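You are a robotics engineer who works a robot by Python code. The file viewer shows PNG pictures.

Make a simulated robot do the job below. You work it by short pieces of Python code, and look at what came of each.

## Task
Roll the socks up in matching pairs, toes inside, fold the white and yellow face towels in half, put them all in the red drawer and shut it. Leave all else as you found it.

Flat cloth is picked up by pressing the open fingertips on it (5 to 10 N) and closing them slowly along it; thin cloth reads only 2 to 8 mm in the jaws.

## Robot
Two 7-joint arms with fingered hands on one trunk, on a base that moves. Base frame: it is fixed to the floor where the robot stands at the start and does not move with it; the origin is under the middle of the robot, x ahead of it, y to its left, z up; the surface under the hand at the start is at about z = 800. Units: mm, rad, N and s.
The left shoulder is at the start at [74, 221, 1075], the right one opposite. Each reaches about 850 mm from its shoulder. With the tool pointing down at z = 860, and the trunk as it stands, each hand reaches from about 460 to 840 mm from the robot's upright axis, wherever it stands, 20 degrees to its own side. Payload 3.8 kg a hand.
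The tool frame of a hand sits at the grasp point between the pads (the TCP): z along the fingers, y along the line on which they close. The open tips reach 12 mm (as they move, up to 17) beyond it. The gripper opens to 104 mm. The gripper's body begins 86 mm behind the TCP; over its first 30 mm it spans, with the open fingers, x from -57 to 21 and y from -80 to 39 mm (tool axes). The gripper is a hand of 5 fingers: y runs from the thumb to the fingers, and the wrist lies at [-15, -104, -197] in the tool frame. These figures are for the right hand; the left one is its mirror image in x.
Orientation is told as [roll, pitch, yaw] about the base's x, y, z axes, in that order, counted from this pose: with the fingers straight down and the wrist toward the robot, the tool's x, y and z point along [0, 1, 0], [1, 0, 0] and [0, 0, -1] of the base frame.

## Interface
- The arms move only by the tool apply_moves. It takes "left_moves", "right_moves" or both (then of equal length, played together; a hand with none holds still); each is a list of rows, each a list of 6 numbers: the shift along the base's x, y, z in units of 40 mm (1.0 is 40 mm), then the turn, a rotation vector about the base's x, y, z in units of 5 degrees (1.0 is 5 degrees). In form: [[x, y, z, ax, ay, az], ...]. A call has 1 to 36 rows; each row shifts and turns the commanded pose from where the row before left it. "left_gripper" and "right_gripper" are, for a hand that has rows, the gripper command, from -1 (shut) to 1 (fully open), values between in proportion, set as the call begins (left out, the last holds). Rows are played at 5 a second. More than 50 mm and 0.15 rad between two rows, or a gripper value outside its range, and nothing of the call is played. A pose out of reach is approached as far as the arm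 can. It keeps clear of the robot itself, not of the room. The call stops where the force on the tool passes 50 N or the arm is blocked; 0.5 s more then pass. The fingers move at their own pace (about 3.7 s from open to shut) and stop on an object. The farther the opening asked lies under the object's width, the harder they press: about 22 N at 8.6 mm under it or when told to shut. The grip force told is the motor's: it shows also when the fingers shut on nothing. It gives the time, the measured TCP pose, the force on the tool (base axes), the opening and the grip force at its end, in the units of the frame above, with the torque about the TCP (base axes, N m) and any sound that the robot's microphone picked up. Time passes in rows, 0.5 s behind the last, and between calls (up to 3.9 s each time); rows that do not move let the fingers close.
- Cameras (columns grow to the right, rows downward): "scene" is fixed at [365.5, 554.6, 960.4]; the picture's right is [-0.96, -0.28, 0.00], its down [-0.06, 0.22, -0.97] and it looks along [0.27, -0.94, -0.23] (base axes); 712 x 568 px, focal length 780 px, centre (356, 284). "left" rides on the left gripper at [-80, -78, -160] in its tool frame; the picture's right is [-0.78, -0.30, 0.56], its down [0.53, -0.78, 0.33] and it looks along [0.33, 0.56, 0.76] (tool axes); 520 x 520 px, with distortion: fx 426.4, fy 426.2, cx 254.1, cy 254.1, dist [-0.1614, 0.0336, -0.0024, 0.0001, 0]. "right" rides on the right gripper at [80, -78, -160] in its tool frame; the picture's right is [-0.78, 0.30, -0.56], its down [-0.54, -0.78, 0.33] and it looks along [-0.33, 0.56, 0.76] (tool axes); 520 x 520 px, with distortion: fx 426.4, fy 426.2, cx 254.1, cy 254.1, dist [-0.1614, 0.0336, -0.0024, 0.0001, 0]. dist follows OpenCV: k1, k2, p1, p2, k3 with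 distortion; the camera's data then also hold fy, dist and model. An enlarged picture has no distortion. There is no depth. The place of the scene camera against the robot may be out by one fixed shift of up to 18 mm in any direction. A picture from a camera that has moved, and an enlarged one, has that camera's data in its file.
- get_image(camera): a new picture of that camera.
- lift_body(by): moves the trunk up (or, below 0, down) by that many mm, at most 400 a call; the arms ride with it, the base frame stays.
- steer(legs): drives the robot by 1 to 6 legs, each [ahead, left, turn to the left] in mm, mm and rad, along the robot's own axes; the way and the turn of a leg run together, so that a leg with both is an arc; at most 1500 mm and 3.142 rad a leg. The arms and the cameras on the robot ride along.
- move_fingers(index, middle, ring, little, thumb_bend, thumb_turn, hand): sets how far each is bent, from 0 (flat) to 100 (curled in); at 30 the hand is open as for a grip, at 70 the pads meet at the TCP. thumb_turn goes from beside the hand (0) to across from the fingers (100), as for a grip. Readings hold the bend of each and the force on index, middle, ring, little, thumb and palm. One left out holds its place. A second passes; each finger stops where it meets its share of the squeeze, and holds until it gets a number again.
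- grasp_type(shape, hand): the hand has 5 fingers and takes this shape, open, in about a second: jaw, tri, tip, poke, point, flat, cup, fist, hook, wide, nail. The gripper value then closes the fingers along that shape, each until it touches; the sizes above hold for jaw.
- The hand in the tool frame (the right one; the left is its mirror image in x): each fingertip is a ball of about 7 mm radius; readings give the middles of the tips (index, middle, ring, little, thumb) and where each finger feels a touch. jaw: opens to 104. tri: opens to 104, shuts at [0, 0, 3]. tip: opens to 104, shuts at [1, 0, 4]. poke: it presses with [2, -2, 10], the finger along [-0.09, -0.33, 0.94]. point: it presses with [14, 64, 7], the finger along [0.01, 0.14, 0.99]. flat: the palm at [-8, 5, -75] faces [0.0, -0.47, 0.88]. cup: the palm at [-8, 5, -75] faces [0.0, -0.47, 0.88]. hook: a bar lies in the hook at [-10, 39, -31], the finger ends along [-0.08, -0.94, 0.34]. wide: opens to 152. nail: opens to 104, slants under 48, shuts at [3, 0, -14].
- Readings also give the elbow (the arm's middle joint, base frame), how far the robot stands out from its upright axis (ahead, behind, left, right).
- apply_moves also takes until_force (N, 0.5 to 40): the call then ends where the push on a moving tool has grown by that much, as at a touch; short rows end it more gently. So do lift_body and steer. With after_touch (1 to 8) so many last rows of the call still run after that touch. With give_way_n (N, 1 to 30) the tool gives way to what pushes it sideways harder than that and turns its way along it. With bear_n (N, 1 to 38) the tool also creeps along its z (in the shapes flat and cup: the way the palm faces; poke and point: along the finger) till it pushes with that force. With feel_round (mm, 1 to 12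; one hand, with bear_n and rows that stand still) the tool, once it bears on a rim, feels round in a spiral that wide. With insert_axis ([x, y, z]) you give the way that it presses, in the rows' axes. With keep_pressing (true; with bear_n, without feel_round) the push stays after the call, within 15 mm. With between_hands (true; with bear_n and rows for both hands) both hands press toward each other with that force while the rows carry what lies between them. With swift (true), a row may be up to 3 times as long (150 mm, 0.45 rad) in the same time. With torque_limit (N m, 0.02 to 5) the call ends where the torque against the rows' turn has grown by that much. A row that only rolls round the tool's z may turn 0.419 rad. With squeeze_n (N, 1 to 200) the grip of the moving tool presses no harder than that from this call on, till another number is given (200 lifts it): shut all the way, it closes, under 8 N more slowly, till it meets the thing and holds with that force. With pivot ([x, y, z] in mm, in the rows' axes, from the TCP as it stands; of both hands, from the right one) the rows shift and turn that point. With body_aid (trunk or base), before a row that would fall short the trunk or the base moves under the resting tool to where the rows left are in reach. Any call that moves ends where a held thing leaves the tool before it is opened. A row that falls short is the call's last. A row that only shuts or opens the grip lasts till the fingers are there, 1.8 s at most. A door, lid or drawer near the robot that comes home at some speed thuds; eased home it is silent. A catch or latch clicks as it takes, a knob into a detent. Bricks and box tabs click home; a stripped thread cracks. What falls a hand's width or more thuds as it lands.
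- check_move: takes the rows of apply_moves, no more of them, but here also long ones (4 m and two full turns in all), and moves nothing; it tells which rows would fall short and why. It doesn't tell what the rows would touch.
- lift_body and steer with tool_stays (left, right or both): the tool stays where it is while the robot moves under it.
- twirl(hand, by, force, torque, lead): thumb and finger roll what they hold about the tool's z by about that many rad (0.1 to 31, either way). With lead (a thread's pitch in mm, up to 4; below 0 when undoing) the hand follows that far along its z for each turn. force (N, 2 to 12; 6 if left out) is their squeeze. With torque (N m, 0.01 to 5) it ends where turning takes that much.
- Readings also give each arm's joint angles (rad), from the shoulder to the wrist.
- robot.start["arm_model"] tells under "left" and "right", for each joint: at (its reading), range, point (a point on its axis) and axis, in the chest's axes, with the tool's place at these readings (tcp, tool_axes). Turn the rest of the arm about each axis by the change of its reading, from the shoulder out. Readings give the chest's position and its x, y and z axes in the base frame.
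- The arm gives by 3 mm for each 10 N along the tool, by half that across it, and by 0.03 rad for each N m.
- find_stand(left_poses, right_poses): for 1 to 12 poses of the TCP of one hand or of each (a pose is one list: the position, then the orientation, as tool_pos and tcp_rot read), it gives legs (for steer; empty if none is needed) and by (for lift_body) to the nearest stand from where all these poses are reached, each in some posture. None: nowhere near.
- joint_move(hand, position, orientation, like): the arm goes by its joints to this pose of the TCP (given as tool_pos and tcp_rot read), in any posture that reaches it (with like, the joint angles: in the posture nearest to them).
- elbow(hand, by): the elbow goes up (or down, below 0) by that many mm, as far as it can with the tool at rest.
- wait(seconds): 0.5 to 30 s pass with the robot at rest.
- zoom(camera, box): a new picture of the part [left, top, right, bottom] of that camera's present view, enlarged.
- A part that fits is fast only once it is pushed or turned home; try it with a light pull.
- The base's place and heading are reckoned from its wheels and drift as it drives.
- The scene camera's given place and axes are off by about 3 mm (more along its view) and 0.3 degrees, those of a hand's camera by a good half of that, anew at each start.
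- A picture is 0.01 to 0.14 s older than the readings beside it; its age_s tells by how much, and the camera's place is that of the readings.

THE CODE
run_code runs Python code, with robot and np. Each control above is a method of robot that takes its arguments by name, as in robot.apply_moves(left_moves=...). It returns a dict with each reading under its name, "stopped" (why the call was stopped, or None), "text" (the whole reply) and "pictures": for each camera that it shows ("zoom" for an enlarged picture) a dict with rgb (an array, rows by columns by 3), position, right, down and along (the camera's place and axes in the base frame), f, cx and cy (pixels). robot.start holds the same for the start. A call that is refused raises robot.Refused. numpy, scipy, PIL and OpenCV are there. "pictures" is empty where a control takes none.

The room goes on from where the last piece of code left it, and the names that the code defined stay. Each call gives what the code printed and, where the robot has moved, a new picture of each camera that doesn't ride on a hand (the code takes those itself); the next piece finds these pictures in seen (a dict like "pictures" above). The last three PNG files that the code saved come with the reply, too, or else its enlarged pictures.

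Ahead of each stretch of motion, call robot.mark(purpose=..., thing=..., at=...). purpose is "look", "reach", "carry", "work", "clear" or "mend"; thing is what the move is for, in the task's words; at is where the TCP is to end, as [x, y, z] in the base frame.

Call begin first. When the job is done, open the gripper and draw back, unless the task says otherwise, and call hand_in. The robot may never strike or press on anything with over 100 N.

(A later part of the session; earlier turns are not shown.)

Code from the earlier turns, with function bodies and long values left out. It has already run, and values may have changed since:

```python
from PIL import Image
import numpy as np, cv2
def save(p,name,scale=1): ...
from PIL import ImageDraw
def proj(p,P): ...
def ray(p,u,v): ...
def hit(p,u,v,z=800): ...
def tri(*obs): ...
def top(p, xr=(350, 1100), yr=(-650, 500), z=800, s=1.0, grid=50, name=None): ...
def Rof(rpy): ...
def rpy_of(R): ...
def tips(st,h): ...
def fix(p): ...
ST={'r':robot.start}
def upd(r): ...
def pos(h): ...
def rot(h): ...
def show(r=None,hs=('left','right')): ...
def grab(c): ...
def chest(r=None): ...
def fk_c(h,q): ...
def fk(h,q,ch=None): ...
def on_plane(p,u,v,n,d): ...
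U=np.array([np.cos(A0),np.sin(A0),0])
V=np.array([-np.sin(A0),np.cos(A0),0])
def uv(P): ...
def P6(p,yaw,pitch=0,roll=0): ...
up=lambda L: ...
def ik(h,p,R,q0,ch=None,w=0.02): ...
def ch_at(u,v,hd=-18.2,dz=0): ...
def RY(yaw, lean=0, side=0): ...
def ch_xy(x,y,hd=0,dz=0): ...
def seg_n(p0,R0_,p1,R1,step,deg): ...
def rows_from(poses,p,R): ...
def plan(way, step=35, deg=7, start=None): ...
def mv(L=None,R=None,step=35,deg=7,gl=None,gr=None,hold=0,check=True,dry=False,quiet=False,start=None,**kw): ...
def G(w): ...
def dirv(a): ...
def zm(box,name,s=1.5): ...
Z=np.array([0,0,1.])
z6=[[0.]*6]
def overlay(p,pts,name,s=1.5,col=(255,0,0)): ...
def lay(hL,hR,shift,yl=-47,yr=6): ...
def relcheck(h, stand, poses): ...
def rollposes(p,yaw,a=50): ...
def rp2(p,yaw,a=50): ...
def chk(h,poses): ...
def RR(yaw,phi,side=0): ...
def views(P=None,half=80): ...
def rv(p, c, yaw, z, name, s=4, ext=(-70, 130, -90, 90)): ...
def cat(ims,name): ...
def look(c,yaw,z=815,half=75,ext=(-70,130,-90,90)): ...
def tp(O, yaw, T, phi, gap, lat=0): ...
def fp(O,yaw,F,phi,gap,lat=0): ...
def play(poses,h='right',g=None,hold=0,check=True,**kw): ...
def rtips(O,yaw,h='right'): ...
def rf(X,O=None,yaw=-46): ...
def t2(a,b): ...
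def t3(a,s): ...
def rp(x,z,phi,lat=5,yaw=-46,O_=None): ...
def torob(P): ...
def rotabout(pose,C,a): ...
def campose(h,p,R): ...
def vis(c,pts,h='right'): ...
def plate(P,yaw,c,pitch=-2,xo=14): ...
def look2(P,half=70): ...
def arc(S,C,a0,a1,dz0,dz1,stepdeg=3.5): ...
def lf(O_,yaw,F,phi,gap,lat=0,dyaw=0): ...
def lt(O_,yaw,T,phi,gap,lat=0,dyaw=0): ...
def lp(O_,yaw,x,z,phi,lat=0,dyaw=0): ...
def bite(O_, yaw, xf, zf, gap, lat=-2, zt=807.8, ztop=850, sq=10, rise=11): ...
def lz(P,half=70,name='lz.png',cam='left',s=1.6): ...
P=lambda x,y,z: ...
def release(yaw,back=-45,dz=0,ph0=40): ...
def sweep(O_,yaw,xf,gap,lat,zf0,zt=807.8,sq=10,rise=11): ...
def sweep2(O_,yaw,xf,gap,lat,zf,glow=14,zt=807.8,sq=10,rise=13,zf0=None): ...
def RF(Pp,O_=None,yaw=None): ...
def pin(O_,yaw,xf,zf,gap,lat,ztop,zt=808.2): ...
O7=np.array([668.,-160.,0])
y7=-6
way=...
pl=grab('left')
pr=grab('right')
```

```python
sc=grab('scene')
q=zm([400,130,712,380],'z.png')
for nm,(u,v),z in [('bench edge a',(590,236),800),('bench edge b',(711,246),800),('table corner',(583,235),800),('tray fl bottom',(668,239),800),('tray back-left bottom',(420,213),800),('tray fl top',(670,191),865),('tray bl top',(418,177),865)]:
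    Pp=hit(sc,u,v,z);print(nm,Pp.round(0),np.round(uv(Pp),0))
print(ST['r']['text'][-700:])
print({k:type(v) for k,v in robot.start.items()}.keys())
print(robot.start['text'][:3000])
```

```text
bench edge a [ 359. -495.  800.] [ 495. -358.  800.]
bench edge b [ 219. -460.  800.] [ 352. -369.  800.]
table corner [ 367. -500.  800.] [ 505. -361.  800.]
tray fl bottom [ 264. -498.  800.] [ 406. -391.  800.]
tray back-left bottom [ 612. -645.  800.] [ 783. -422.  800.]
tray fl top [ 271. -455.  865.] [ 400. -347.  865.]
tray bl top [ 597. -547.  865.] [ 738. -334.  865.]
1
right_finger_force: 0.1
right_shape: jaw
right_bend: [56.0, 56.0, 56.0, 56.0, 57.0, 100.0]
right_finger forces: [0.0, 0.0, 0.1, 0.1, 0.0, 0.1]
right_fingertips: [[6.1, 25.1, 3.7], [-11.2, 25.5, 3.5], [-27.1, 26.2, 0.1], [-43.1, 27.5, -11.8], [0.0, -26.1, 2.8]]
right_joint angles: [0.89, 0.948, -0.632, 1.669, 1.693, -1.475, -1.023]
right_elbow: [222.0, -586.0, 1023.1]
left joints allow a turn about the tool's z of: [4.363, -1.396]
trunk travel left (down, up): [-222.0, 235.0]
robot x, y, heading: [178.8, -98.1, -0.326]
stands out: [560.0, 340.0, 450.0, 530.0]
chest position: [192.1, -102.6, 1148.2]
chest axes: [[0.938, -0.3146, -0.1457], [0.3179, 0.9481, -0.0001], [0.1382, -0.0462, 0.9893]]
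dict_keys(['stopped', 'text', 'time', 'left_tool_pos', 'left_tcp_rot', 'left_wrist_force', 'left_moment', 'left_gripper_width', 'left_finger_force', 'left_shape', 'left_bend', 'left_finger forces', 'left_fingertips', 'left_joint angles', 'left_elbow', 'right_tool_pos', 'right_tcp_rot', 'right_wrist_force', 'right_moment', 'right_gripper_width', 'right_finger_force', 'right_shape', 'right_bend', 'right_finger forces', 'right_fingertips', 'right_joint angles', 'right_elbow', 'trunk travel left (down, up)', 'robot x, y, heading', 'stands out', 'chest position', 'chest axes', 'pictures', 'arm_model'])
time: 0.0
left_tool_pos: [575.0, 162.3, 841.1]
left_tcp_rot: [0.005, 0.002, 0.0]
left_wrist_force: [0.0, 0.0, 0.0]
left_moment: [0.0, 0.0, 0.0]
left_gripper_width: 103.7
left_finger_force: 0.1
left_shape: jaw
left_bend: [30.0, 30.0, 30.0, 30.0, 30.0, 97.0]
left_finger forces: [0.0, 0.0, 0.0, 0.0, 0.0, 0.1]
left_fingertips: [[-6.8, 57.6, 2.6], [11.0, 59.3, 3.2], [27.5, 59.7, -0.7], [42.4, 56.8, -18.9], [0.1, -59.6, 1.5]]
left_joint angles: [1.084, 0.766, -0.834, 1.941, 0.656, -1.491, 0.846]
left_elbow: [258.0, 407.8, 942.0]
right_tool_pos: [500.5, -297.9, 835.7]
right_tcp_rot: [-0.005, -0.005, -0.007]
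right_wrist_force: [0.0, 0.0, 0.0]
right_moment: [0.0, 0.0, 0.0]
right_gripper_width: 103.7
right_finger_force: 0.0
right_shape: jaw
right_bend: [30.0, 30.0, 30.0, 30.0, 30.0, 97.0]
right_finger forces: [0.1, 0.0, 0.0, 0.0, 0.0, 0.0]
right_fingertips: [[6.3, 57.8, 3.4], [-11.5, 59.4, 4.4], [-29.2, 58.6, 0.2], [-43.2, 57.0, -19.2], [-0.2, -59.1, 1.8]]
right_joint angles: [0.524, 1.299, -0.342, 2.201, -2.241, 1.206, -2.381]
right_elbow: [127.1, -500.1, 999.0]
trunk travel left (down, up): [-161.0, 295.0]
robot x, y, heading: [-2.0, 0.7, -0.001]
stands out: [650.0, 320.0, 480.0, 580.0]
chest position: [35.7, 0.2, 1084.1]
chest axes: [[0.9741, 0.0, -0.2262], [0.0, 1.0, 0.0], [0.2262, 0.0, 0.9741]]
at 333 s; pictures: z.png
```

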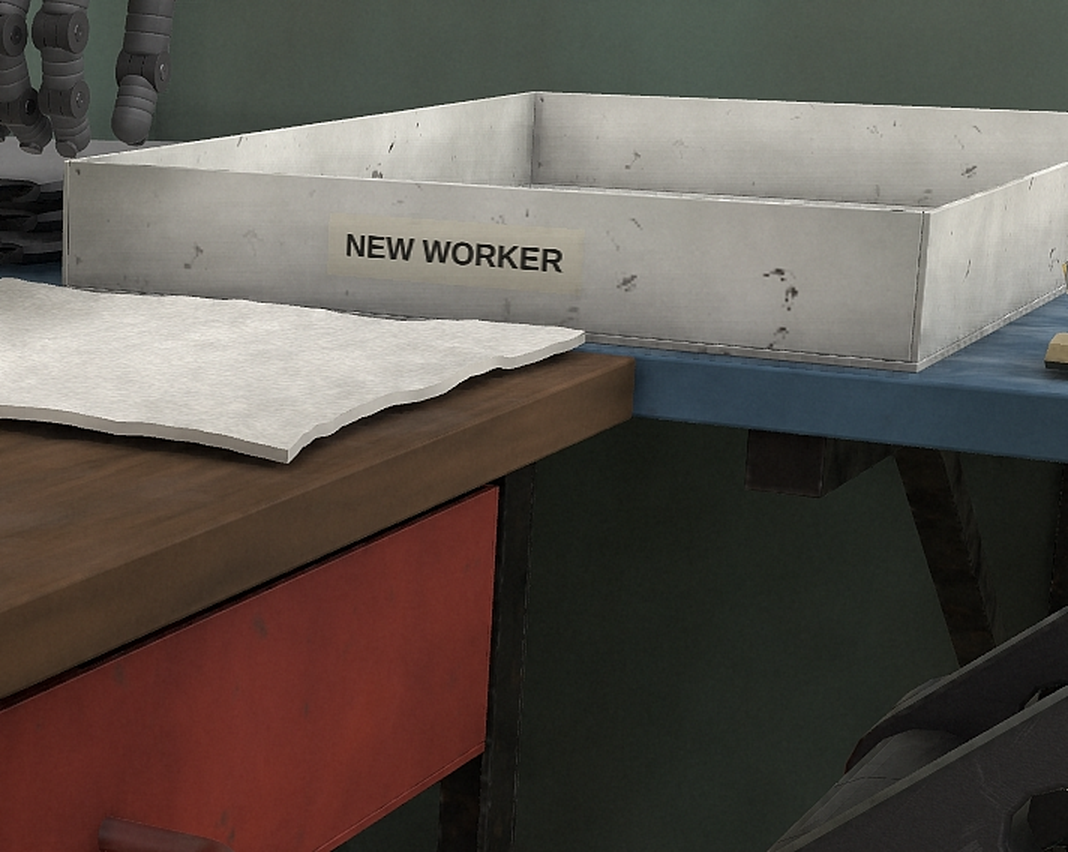

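```python
Y0=-18.2
def W(u,v,z): return np.array([U[0]*u+V[0]*v,U[1]*u+V[1]*v,z],float)
print(U,V,uv([178.8,-98.1,0]))
for ub in (200,150,110,70):
    st=(*W(ub,-37,0)[:2],-18.7)
    print('--- base u',ub)
    for h,v,th in (('left',-137,-15),('right',-338,15)):
        for nm,ps in (('far',[(W(765,v,870),RY(Y0+th,0)),(W(765,v,813),RY(Y0+th,0))]),
                      ('near',[(W(660,v,930),RY(Y0+th,-10)),(W(560,v,825),RY(Y0+th,-25)),(W(510,v,820),RY(Y0+th,-15))])):
            print(h,nm,relcheck(h,st,ps)[:120])
    print('yellow R',relcheck('right',st,[(W(895,-270,880),RY(Y0+10,0)),(W(895,-270,813),RY(Y0+10,0))])[:140])
    print('yellow L',relcheck('left',st,[(W(915,-190,880),RY(Y0-10,0)),(W(915,-190,813),RY(Y0-10,0))])[:140])
```

```text
[ 0.94997205 -0.31233492  0.        ] [0.31233492 0.94997205 0.        ] [200.5 -37.3   0. ]
--- base u 200
left far every row is in reach
left near every row is in reach
right far every row is in reach
right near right hand would fall short: row 3 (row 3: joint 4 at its end (1 is at the shoulder); short by 21.0 mm and 0.07 rad; the
yellow R every row is in reach
yellow L left hand would fall short: row 1, 2 (row 1: the arm is stretched; short by 39.0 mm and 0.07 rad; the last pose is in reach with the trunk m
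--- base u 150
left far every row is in reach
left near every row is in reach
right far every row is in reach
right near every row is in reach
yellow R every row is in reach
yellow L left hand would fall short: row 1, 2 (row 1: joint 2 at its end (1 is at the shoulder); short by 81.0 mm and 0.122 rad; no clear posture rea
--- base u 110
left far every row is in reach
left near every row is in reach
right far every row is in reach
right near every row is in reach
yellow R right hand would fall short: row 1, 2 (row 1: the arm is stretched; short by 19.0 mm and 0.087 rad; the last pose is in reach with the trunk
yellow L left hand would fall short: row 1, 2 (row 1: the arm is stretched; short by 115.0 mm and 0.157 rad; no clear posture reaches the last pose f
--- base u 70
left far every row is in reach
left near every row is in reach
right far every row is in reach
right near every row is in reach
yellow R right hand would fall short: row 1, 2 (row 1: the arm is stretched; short by 70.0 mm and 0.262 rad; the last pose is in reach with the trunk
yellow L left hand would fall short: row 1, 2 (row 1: the arm is stretched; short by 150.0 mm and 0.209 rad; no clear posture reaches the last pose f
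at 333 s; pictures: scene
```

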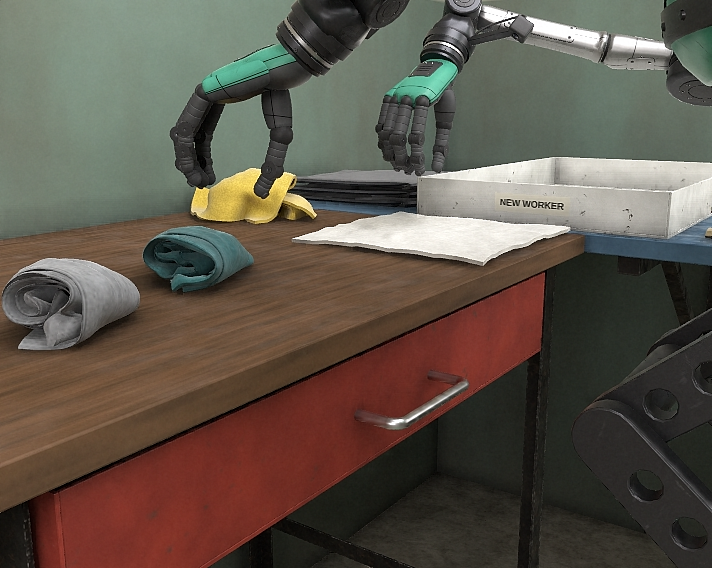

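```python
robot.mark(purpose='reach',thing='white towel',at=list(W(750,-330,885)))
r=upd(robot.steer(legs=[[-40,0,0]]));show(r);print(r['robot x, y, heading'])
mv(L=[(W(715,-20,905),RY(Y0+2,-5)),(W(745,-135,885),RY(Y0-15,0))],R=[(W(690,-310,900),RY(Y0+50,0)),(W(745,-325,890),RY(Y0+18,0))],step=25,deg=6,gl=G(30),gr=G(30),hold=1)
print(ST['r']['left_elbow'],ST['r']['right_elbow'])
pl=grab('left');pr=grab('right');save(pl,'l.png',1.6);save(pr,'r.png',1.6)
```

```text
t 334.5 stopped None
  left [662.8, -139.4, 893.7] [-0.1 -9.7  3.3] F [0.3, 0.1, -0.8] w 43.5 gf 0.0 ff [0.0, 0.0, 0.0, 0.1, 0.0, 0.0] q [1.761, 0.703, -1.836, 2.094, 0.688, -1.566, 1.874]
  right [532.1, -457.7, 889.5] [ 0.1  0.1 68. ] F [0.4, -0.4, 0.0] w 35.1 gf 0.0 ff [0.0, 0.0, 0.1, 0.1, 0.0, 0.1] q [0.89, 0.948, -0.632, 1.667, 1.693, -1.475, -1.023]
[140.7, -87.9, -0.323]
t 337.8 stopped None
  left [665.7, -361.0, 885.9] [  0.1  -0.2 -33.3] F [0.3, -0.1, -0.1] w 30.8 gf 0.0 ff [0.0, 0.0, 0.0, 0.0, 0.0, 0.0] q [1.712, 0.164, -1.733, 1.379, 1.002, -1.079, 1.155]
  right [605.7, -541.2, 890.4] [-0.2  0.  -0.2] F [0.0, -0.5, -0.3] w 28.9 gf 0.0 ff [0.1, 0.0, 0.0, 0.0, 0.1, 0.0] q [0.883, 0.972, -0.639, 1.702, 1.056, -1.162, 0.157]
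[546.1, 32.1, 1134.9] [179.1, -575.2, 1024.9]
at 338 s; pictures: scene, l.png, r.png
```

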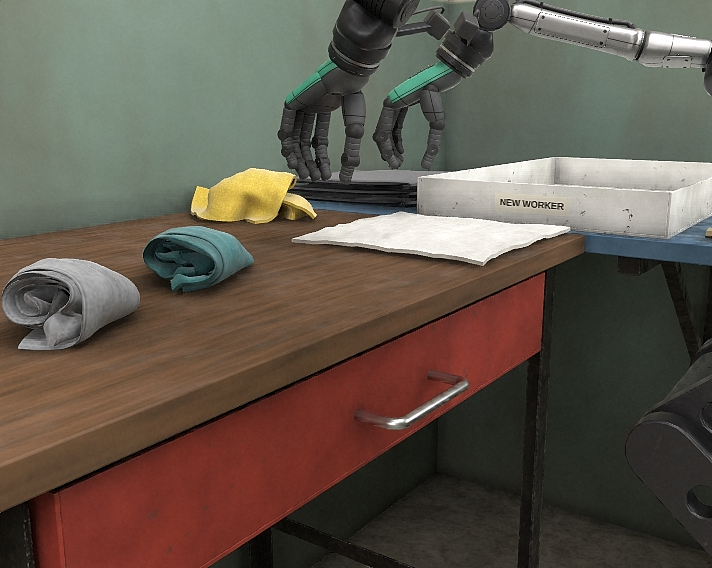

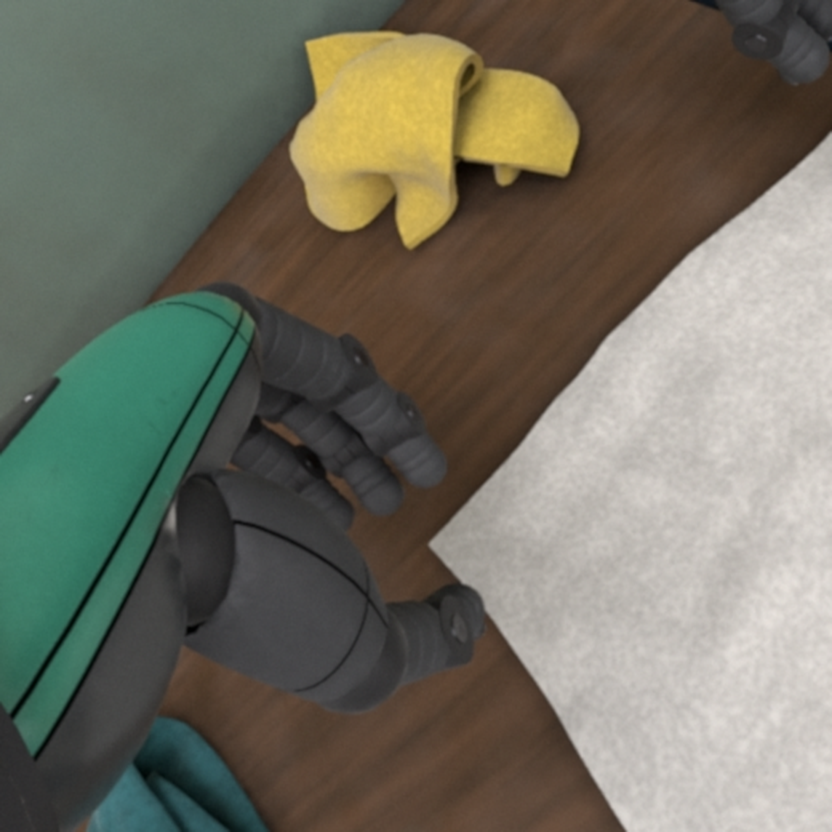

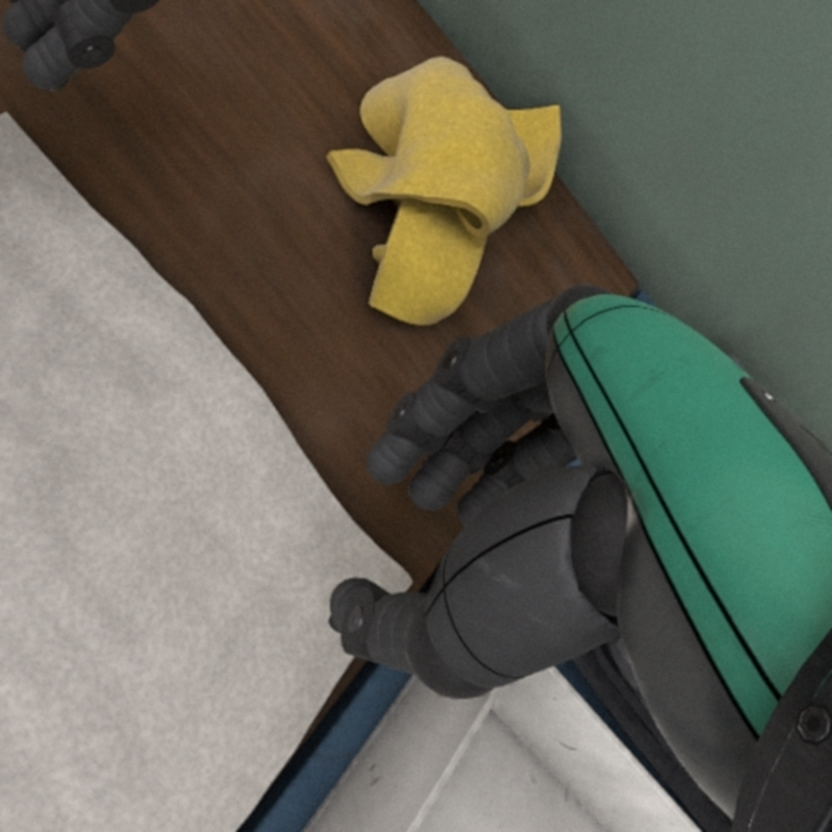

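```python
def UVZ(Pp): return np.array([*uv(Pp)[:2],Pp[2]]).round(1)
k=1.6
print('far-left L',UVZ(hit(pl,428/k,544/k,806)),' R',UVZ(hit(pr,6/k,112/k,806)),'tri',UVZ(tri((pl,428/k,544/k),(pr,6/k,112/k))[0]))
print('far-right R',UVZ(hit(pr,412/k,580/k,806)))
for z in (850,860,870): print('tray top edge',z,UVZ(hit(pr,490/k,705/k,z)),UVZ(hit(pr,410/k,830/k,z)))
for z in (780,790,800): print('tray bottom edge',z,UVZ(hit(pr,408/k,680/k,z)),UVZ(hit(pr,290/k,830/k,z)))
print('table edge',UVZ(hit(pr,360/k,662/k,800)),UVZ(hit(pr,638/k,292/k,800)))
for nm,a1,a2 in (('yc near',(409,248),(329,152)),('yc right',(566,177),(369,305)),('yc far',(307,42),(560,106)),('yc hidden',(505,184),(374,253))):
    print(nm,UVZ(tri((pl,a1[0]/k,a1[1]/k),(pr,a2[0]/k,a2[1]/k))[0]))
def tv(p,z,name=None,ur=(480,880),vr=(-430,-50),s=2):
    d=U;l=V;H=int((ur[1]-ur[0])*s);Wd=int((vr[1]-vr[0])*s);A=ur[1]-(np.arange(H)+.5)/s;B=vr[1]-(np.arange(Wd)+.5)/s
    Pp=np.array([0,0,z])+A[:,None,None]*d+B[None,:,None]*l
    u_=np.nan_to_num(proj(p,Pp),nan=-10).astype('float32')
    im=Image.fromarray(cv2.remap(np.asarray(p['rgb']).astype('uint8'),u_[...,0],u_[...,1],cv2.INTER_CUBIC)).convert('RGBA')
    ov=Image.new('RGBA',im.size,(0,0,0,0));dr=ImageDraw.Draw(ov)
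    for x in range(int(np.ceil(ur[0]/50)*50),ur[1],50): r_=(ur[1]-x)*s;dr.line([(0,r_),(Wd,r_)],fill=(255,0,255,90));dr.text((2,r_-11),str(x),fill=(255,0,255,255))
    for y in range(int(np.ceil(vr[0]/50)*50),vr[1],50): r_=(vr[1]-y)*s;dr.line([(r_,0),(r_,H)],fill=(255,0,255,90));dr.text((r_+2,2),str(y),fill=(255,0,255,255))
    im=Image.alpha_composite(im,ov).convert('RGB')
    if name: im.save(name)
    return im
cat([tv(pl,806,ur=(600,1120)),tv(pr,806,ur=(600,1120))],'t.png')
lz(W(960,-240,830),130,'a.png','left',1.5);lz(W(960,-240,830),130,'b.png','right',1.5);
```

```text
far-left L [ 787.8 -106.9  806. ]  R [ 788.6 -116.5  806. ] tri [808.2 -94.6 771.7]
far-right R [ 786.9 -373.5  806. ]
tray top edge 850 [ 749.4 -408.9  850. ] [ 696.8 -406.4  850. ]
tray top edge 860 [ 744.2 -402.1  860. ] [ 694.3 -399.7  860. ]
tray top edge 870 [ 739.  -395.3  870. ] [ 691.7 -393.   870. ]
tray bottom edge 780 [ 764.7 -411.5  780. ] [ 682.8 -405.5  780. ]
tray bottom edge 790 [ 760.2 -406.3  790. ] [ 681.5 -400.6  790. ]
tray bottom edge 800 [ 755.8 -401.2  800. ] [ 680.1 -395.7  800. ]
table edge [ 746.3 -378.7  800. ] [1091.4 -392.2  800. ]
yc near [ 953.7 -189.8  775.5]
yc right [ 901.4 -273.3  773.5]
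yc far [1149.2 -251.2  812. ]
yc hidden [ 933.4 -252.5  771.3]
at 338 s; pictures: t.png, a.png, b.png
```

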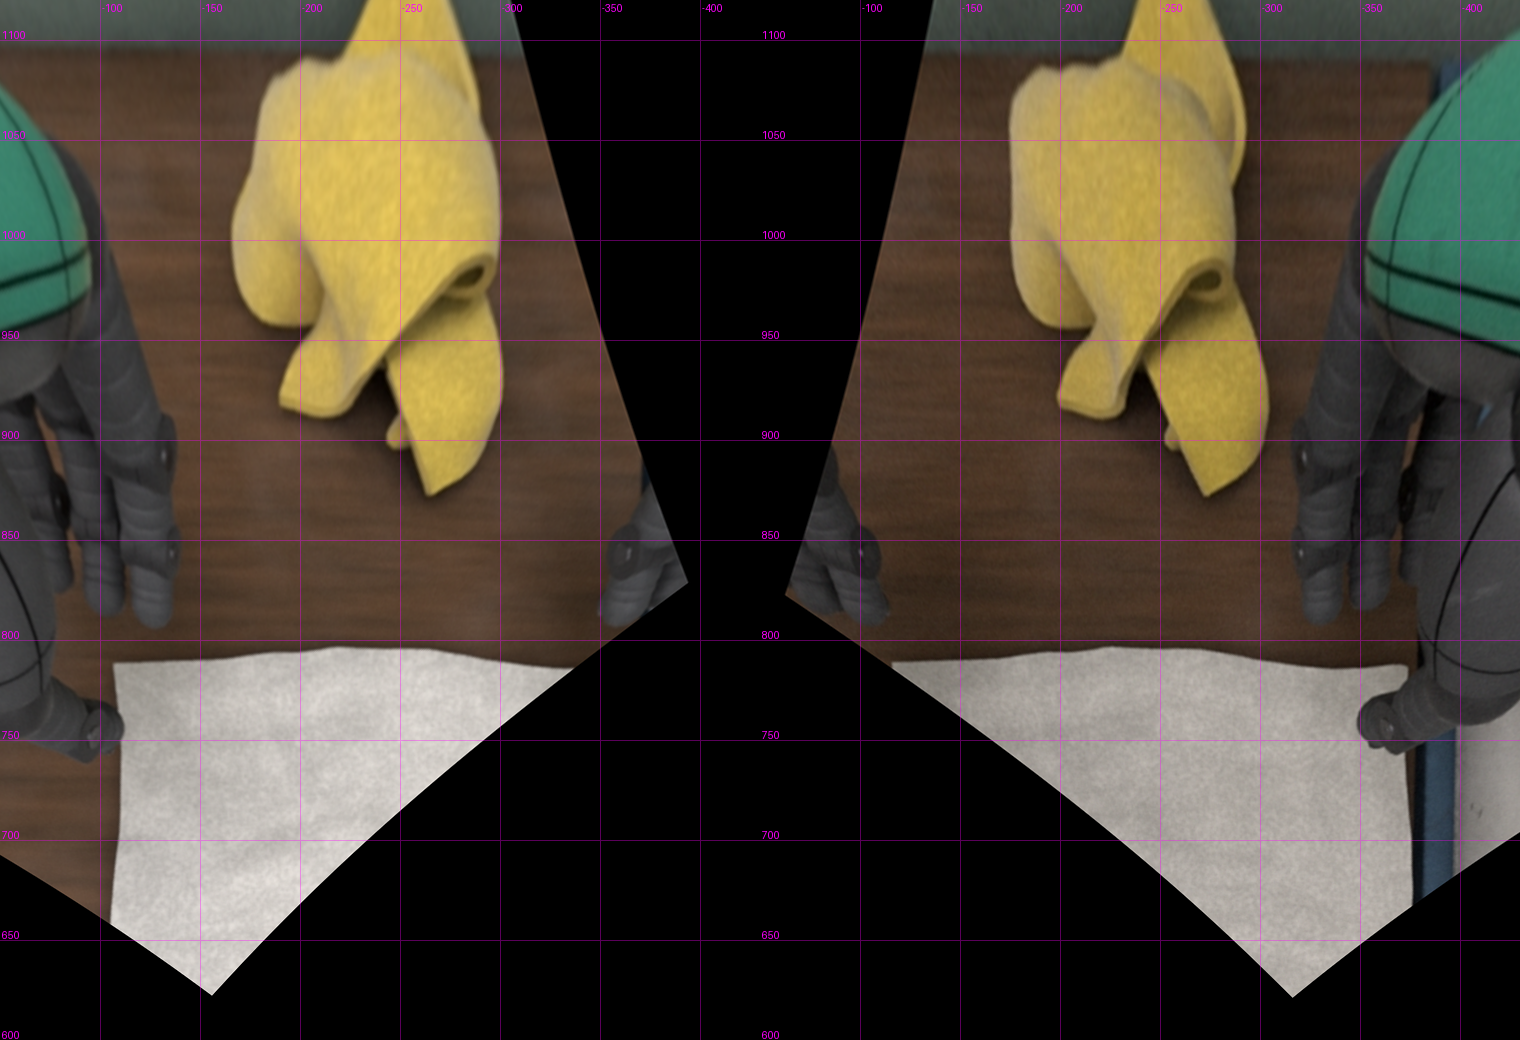

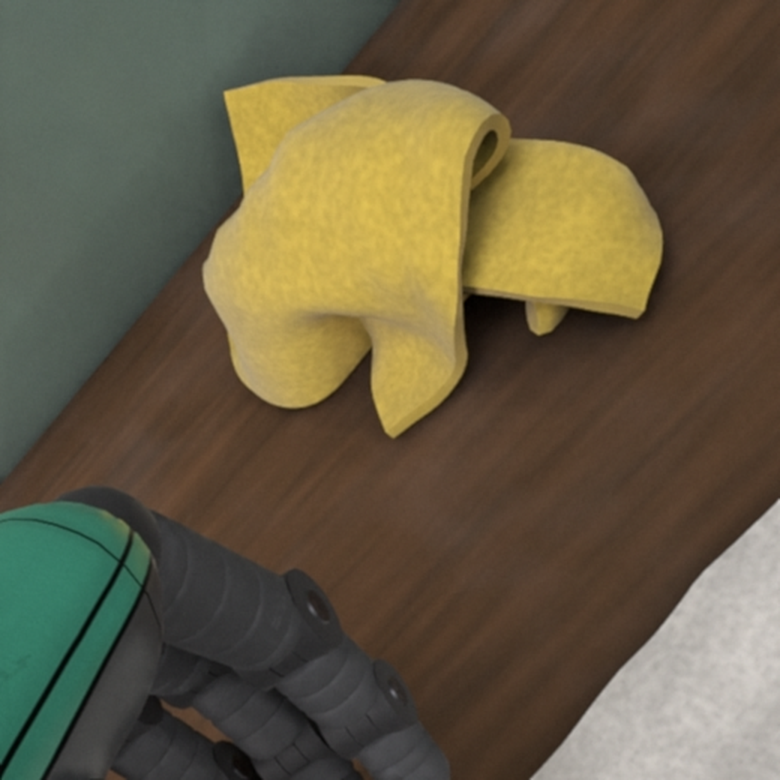

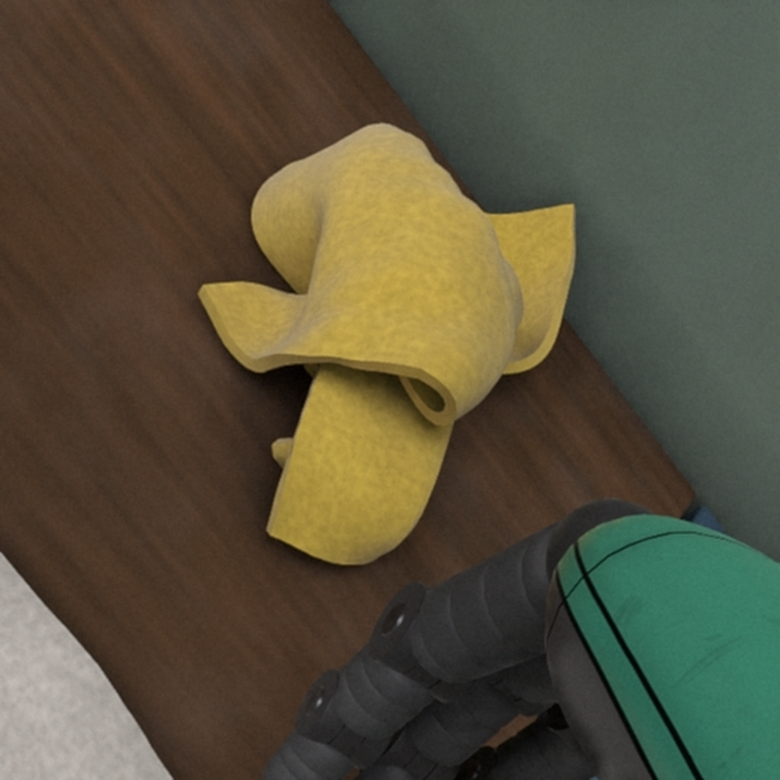

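```python
RL=RY(Y0-14,0);RRt=RY(Y0+14,0)
robot.mark(purpose='reach',thing='white towel',at=list(W(756,-335,814)))
mv(L=[(W(757,-141,842),RL),(W(757,-141,822),None)],R=[(W(756,-335,842),RRt),(W(756,-335,822),None)],step=[14,7],quiet=True)
r=upd(robot.apply_moves(left_moves=z6*5,right_moves=z6*5,bear_n=6));show(r)
for h in ('left','right'): print(np.array([UVZ(t) for t in tips(ST['r'],h)]))
pl=grab('left');pr=grab('right');save(pl,'l.png',1.6);save(pr,'r.png',1.6)
```

```text
t 341.0 stopped None
  left [674.6, -370.1, 813.5] [ -0.1  -0.1 -32.1] F [1.2, -1.0, 5.0] w 31.3 gf 0.0 ff [0.0, 0.0, 0.1, 0.0, 0.0, 0.0] q [1.573, 0.086, -1.775, 1.215, 0.899, -0.981, 1.175]
  right [614.0, -554.5, 815.0] [-0.1 -0.1 -3.9] F [0.4, -1.1, 5.2] w 29.2 gf 0.0 ff [0.0, 0.0, 0.0, 0.0, 0.1, 0.0] q [0.792, 0.908, -0.677, 1.578, 0.949, -1.011, 0.175]
[[ 776.8 -151.4  810.1]
 [ 781.2 -135.6  809.1]
 [ 785.3 -119.4  812.4]
 [ 789.4 -104.7  825.5]
 [ 732.9 -135.3  811.2]]
[[ 776.5 -323.6  811.2]
 [ 780.3 -340.2  811.4]
 [ 785.1 -355.4  815.1]
 [ 790.7 -370.2  827.5]
 [ 733.8 -340.7  812.4]]
at 341 s; pictures: scene, l.png, r.png
```

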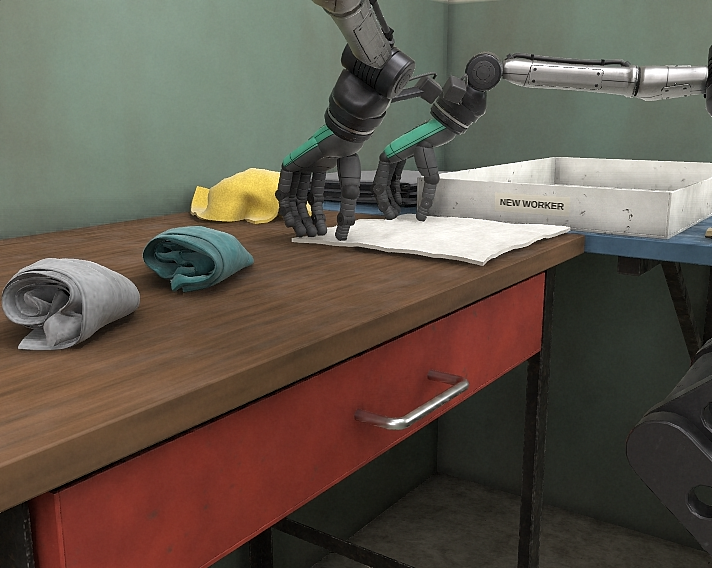

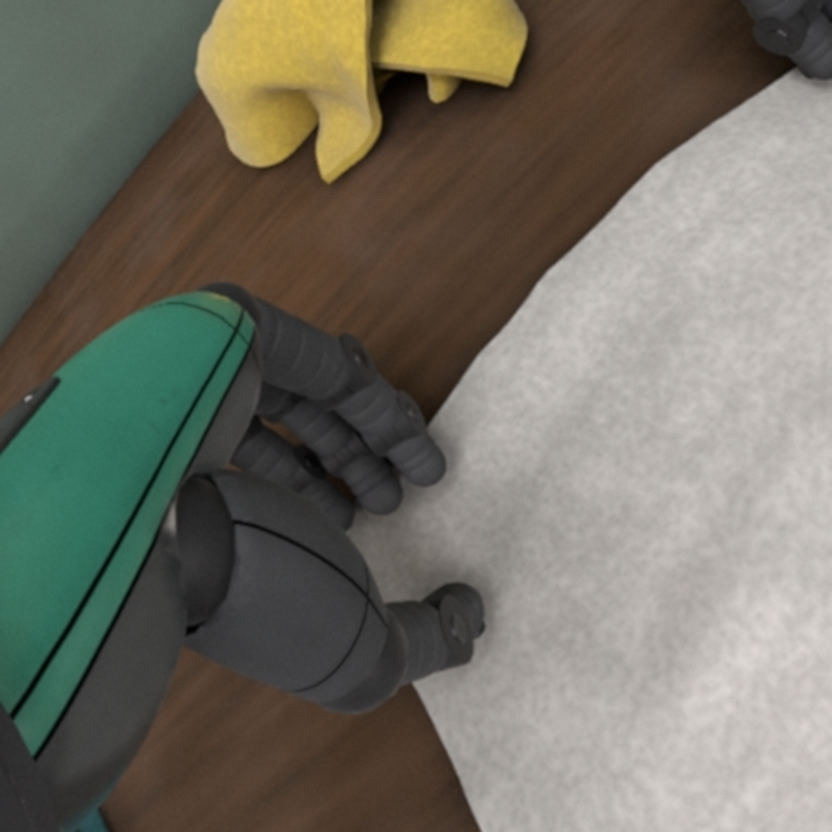

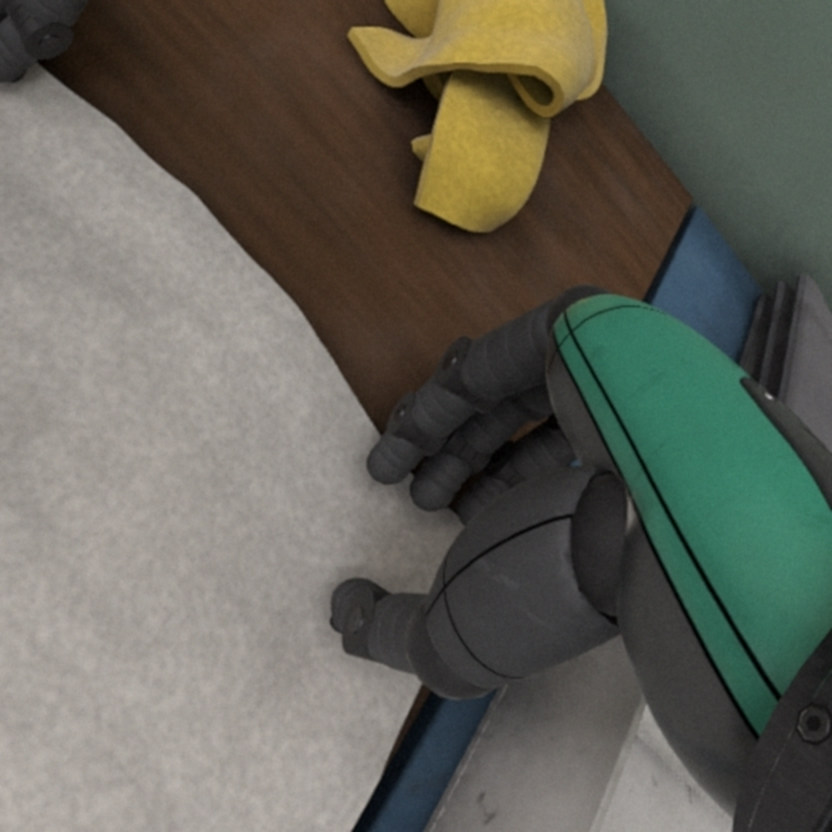

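```python
robot.mark(purpose='work',thing='white towel',at=list(W(735,-335,842)))
dl=list(-dirv(Y0-14)*2.7/40)+[0,0,0];drr=list(-dirv(Y0+14)*2.7/40)+[0,0,0]
r=upd(robot.apply_moves(left_moves=[dl]*5+z6*3,right_moves=[drr]*5+z6*3,bear_n=6,left_gripper=-1,right_gripper=-1,squeeze_n=16));show(r)
lz(W(745,-240,815),150,'a.png','scene',1.4)
pL=pos('left');pR=pos('right');print(UVZ(pL),UVZ(pR))
mv(L=[(pL-U*8+Z*28,RL)],R=[(pR-U*8+Z*28,RRt)],step=7,hold=1)
pl=grab('left');pr=grab('right');cat([Image.fromarray(pl['rgb']).resize((780,780)),Image.fromarray(pr['rgb']).resize((780,780))],'l.png');lz(W(700,-240,815),170,'z.png','scene',1.4);
```

```text
t 343.2 stopped None
  left [662.7, -365.0, 815.1] [ -0.3  -0.2 -32.2] F [0.8, -4.3, 7.3] w 0.0 gf 16.1 ff [0.0, 0.1, 0.1, 0.0, 0.0, 0.1] q [1.578, 0.117, -1.775, 1.292, 0.871, -1.005, 1.218]
  right [601.2, -550.7, 816.9] [ 0.1 -0.2 -3.9] F [0.4, 3.5, 7.0] w 0.0 gf 15.8 ff [0.0, 0.1, 0.0, 0.0, 0.0, 0.0] q [0.754, 0.951, -0.663, 1.641, 0.958, -1.004, 0.201]
[ 743.5 -139.8  815.1] [ 743.1 -335.4  816.9]
t 344.6 stopped None
  left [655.6, -361.4, 839.0] [  0.2   0.5 -32.1] F [-0.8, -2.4, -0.5] w 0.0 gf 16.3 ff [0.1, 0.0, 0.0, 0.1, 0.1, 0.0] q [1.614, 0.141, -1.745, 1.361, 0.899, -1.073, 1.215]
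  right [592.8, -549.8, 839.7] [ 0.2  0.3 -4.3] F [1.1, 1.8, -0.3] w 0.0 gf 16.7 ff [0.1, 0.0, 0.1, 0.0, 0.0, 0.0] q [0.761, 0.993, -0.639, 1.707, 0.979, -1.059, 0.236]
at 345 s; pictures: scene, a.png, l.png, z.png
```

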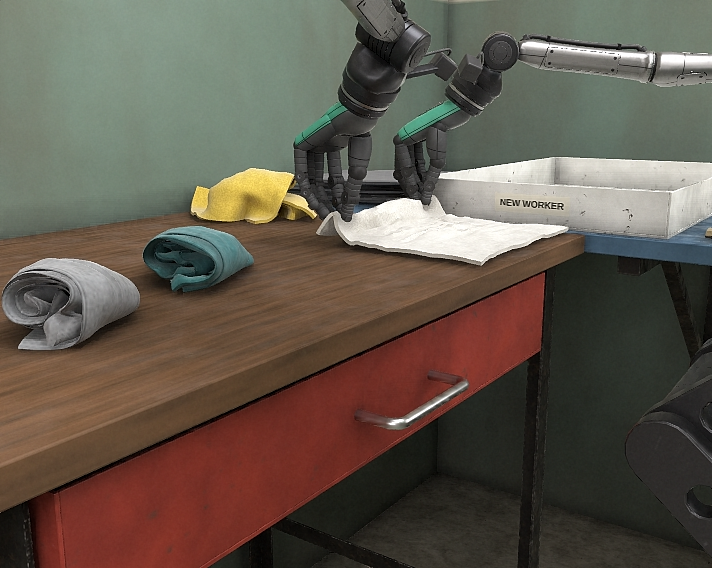

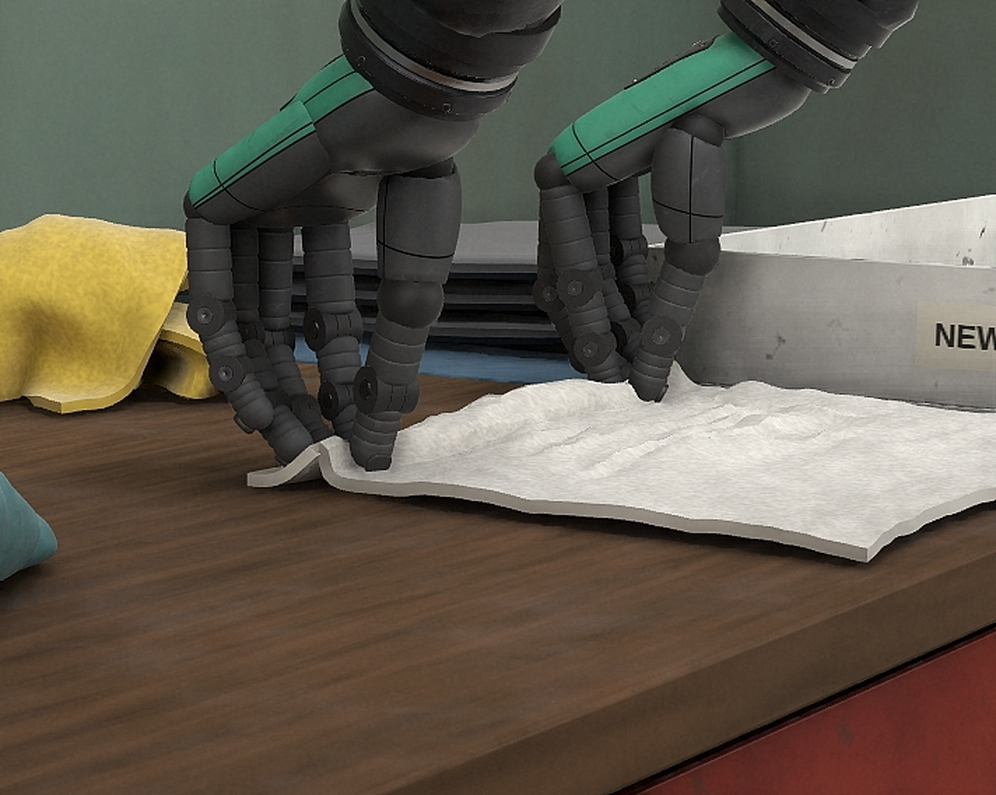

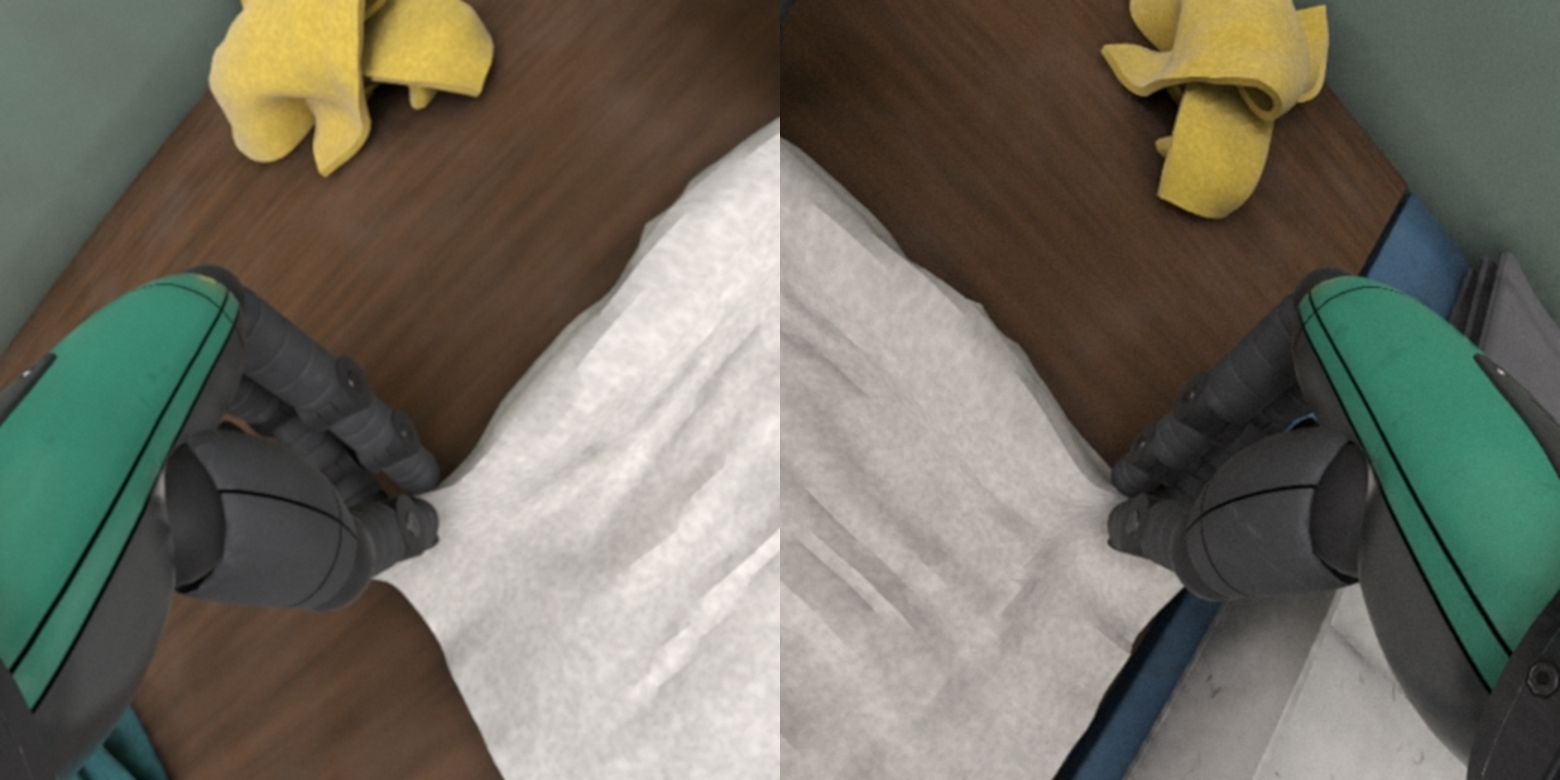

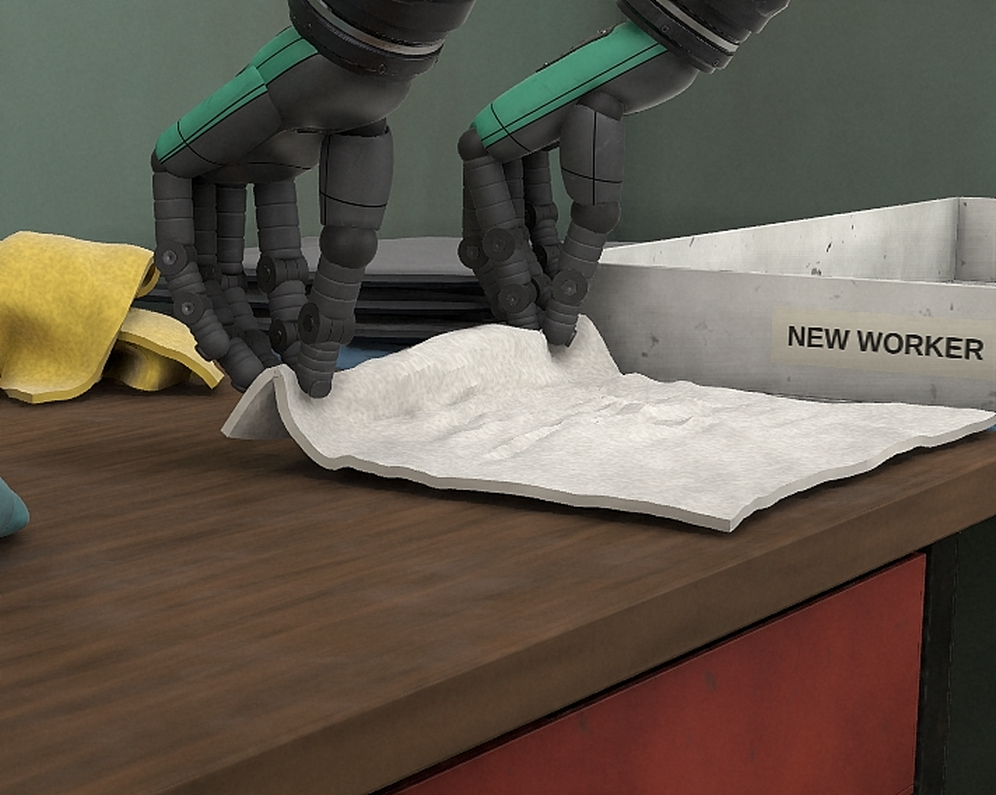

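```python
robot.mark(purpose='work',thing='white towel',at=list(W(600,-333,850)))
arc=[(705,868,0),(662,884,-3),(622,872,-6),(600,850,-8)]
mv(L=[(W(u,-143,z),RY(Y0-13,ph)) for u,z,ph in arc],R=[(W(u,-333,z+1),RY(Y0+13,ph)) for u,z,ph in arc],step=12,hold=1)
pl=grab('left');pr=grab('right');cat([Image.fromarray(pl['rgb']).resize((780,780)),Image.fromarray(pr['rgb']).resize((780,780))],'l.png');zs=lz(W(600,-200,825),150,'z.png','scene',1.4);
```

```text
t 348.3 stopped None
  left [525.7, -322.4, 848.7] [  0.2  -7.9 -31.3] F [0.1, -0.3, -0.1] w 0.0 gf 15.6 ff [0.1, 0.0, 0.1, 0.0, 0.0, 0.0] q [1.639, 0.225, -1.843, 1.941, 0.59, -1.374, 1.709]
  right [465.9, -505.4, 851.4] [ 0.  -7.7 -5.2] F [0.3, -0.3, -0.2] w 0.0 gf 15.9 ff [0.1, 0.0, 0.0, 0.0, 0.0, 0.0] q [0.346, 1.696, -0.632, 2.295, 0.7, -0.552, 0.948]
at 349 s; pictures: scene, l.png, z.png
```

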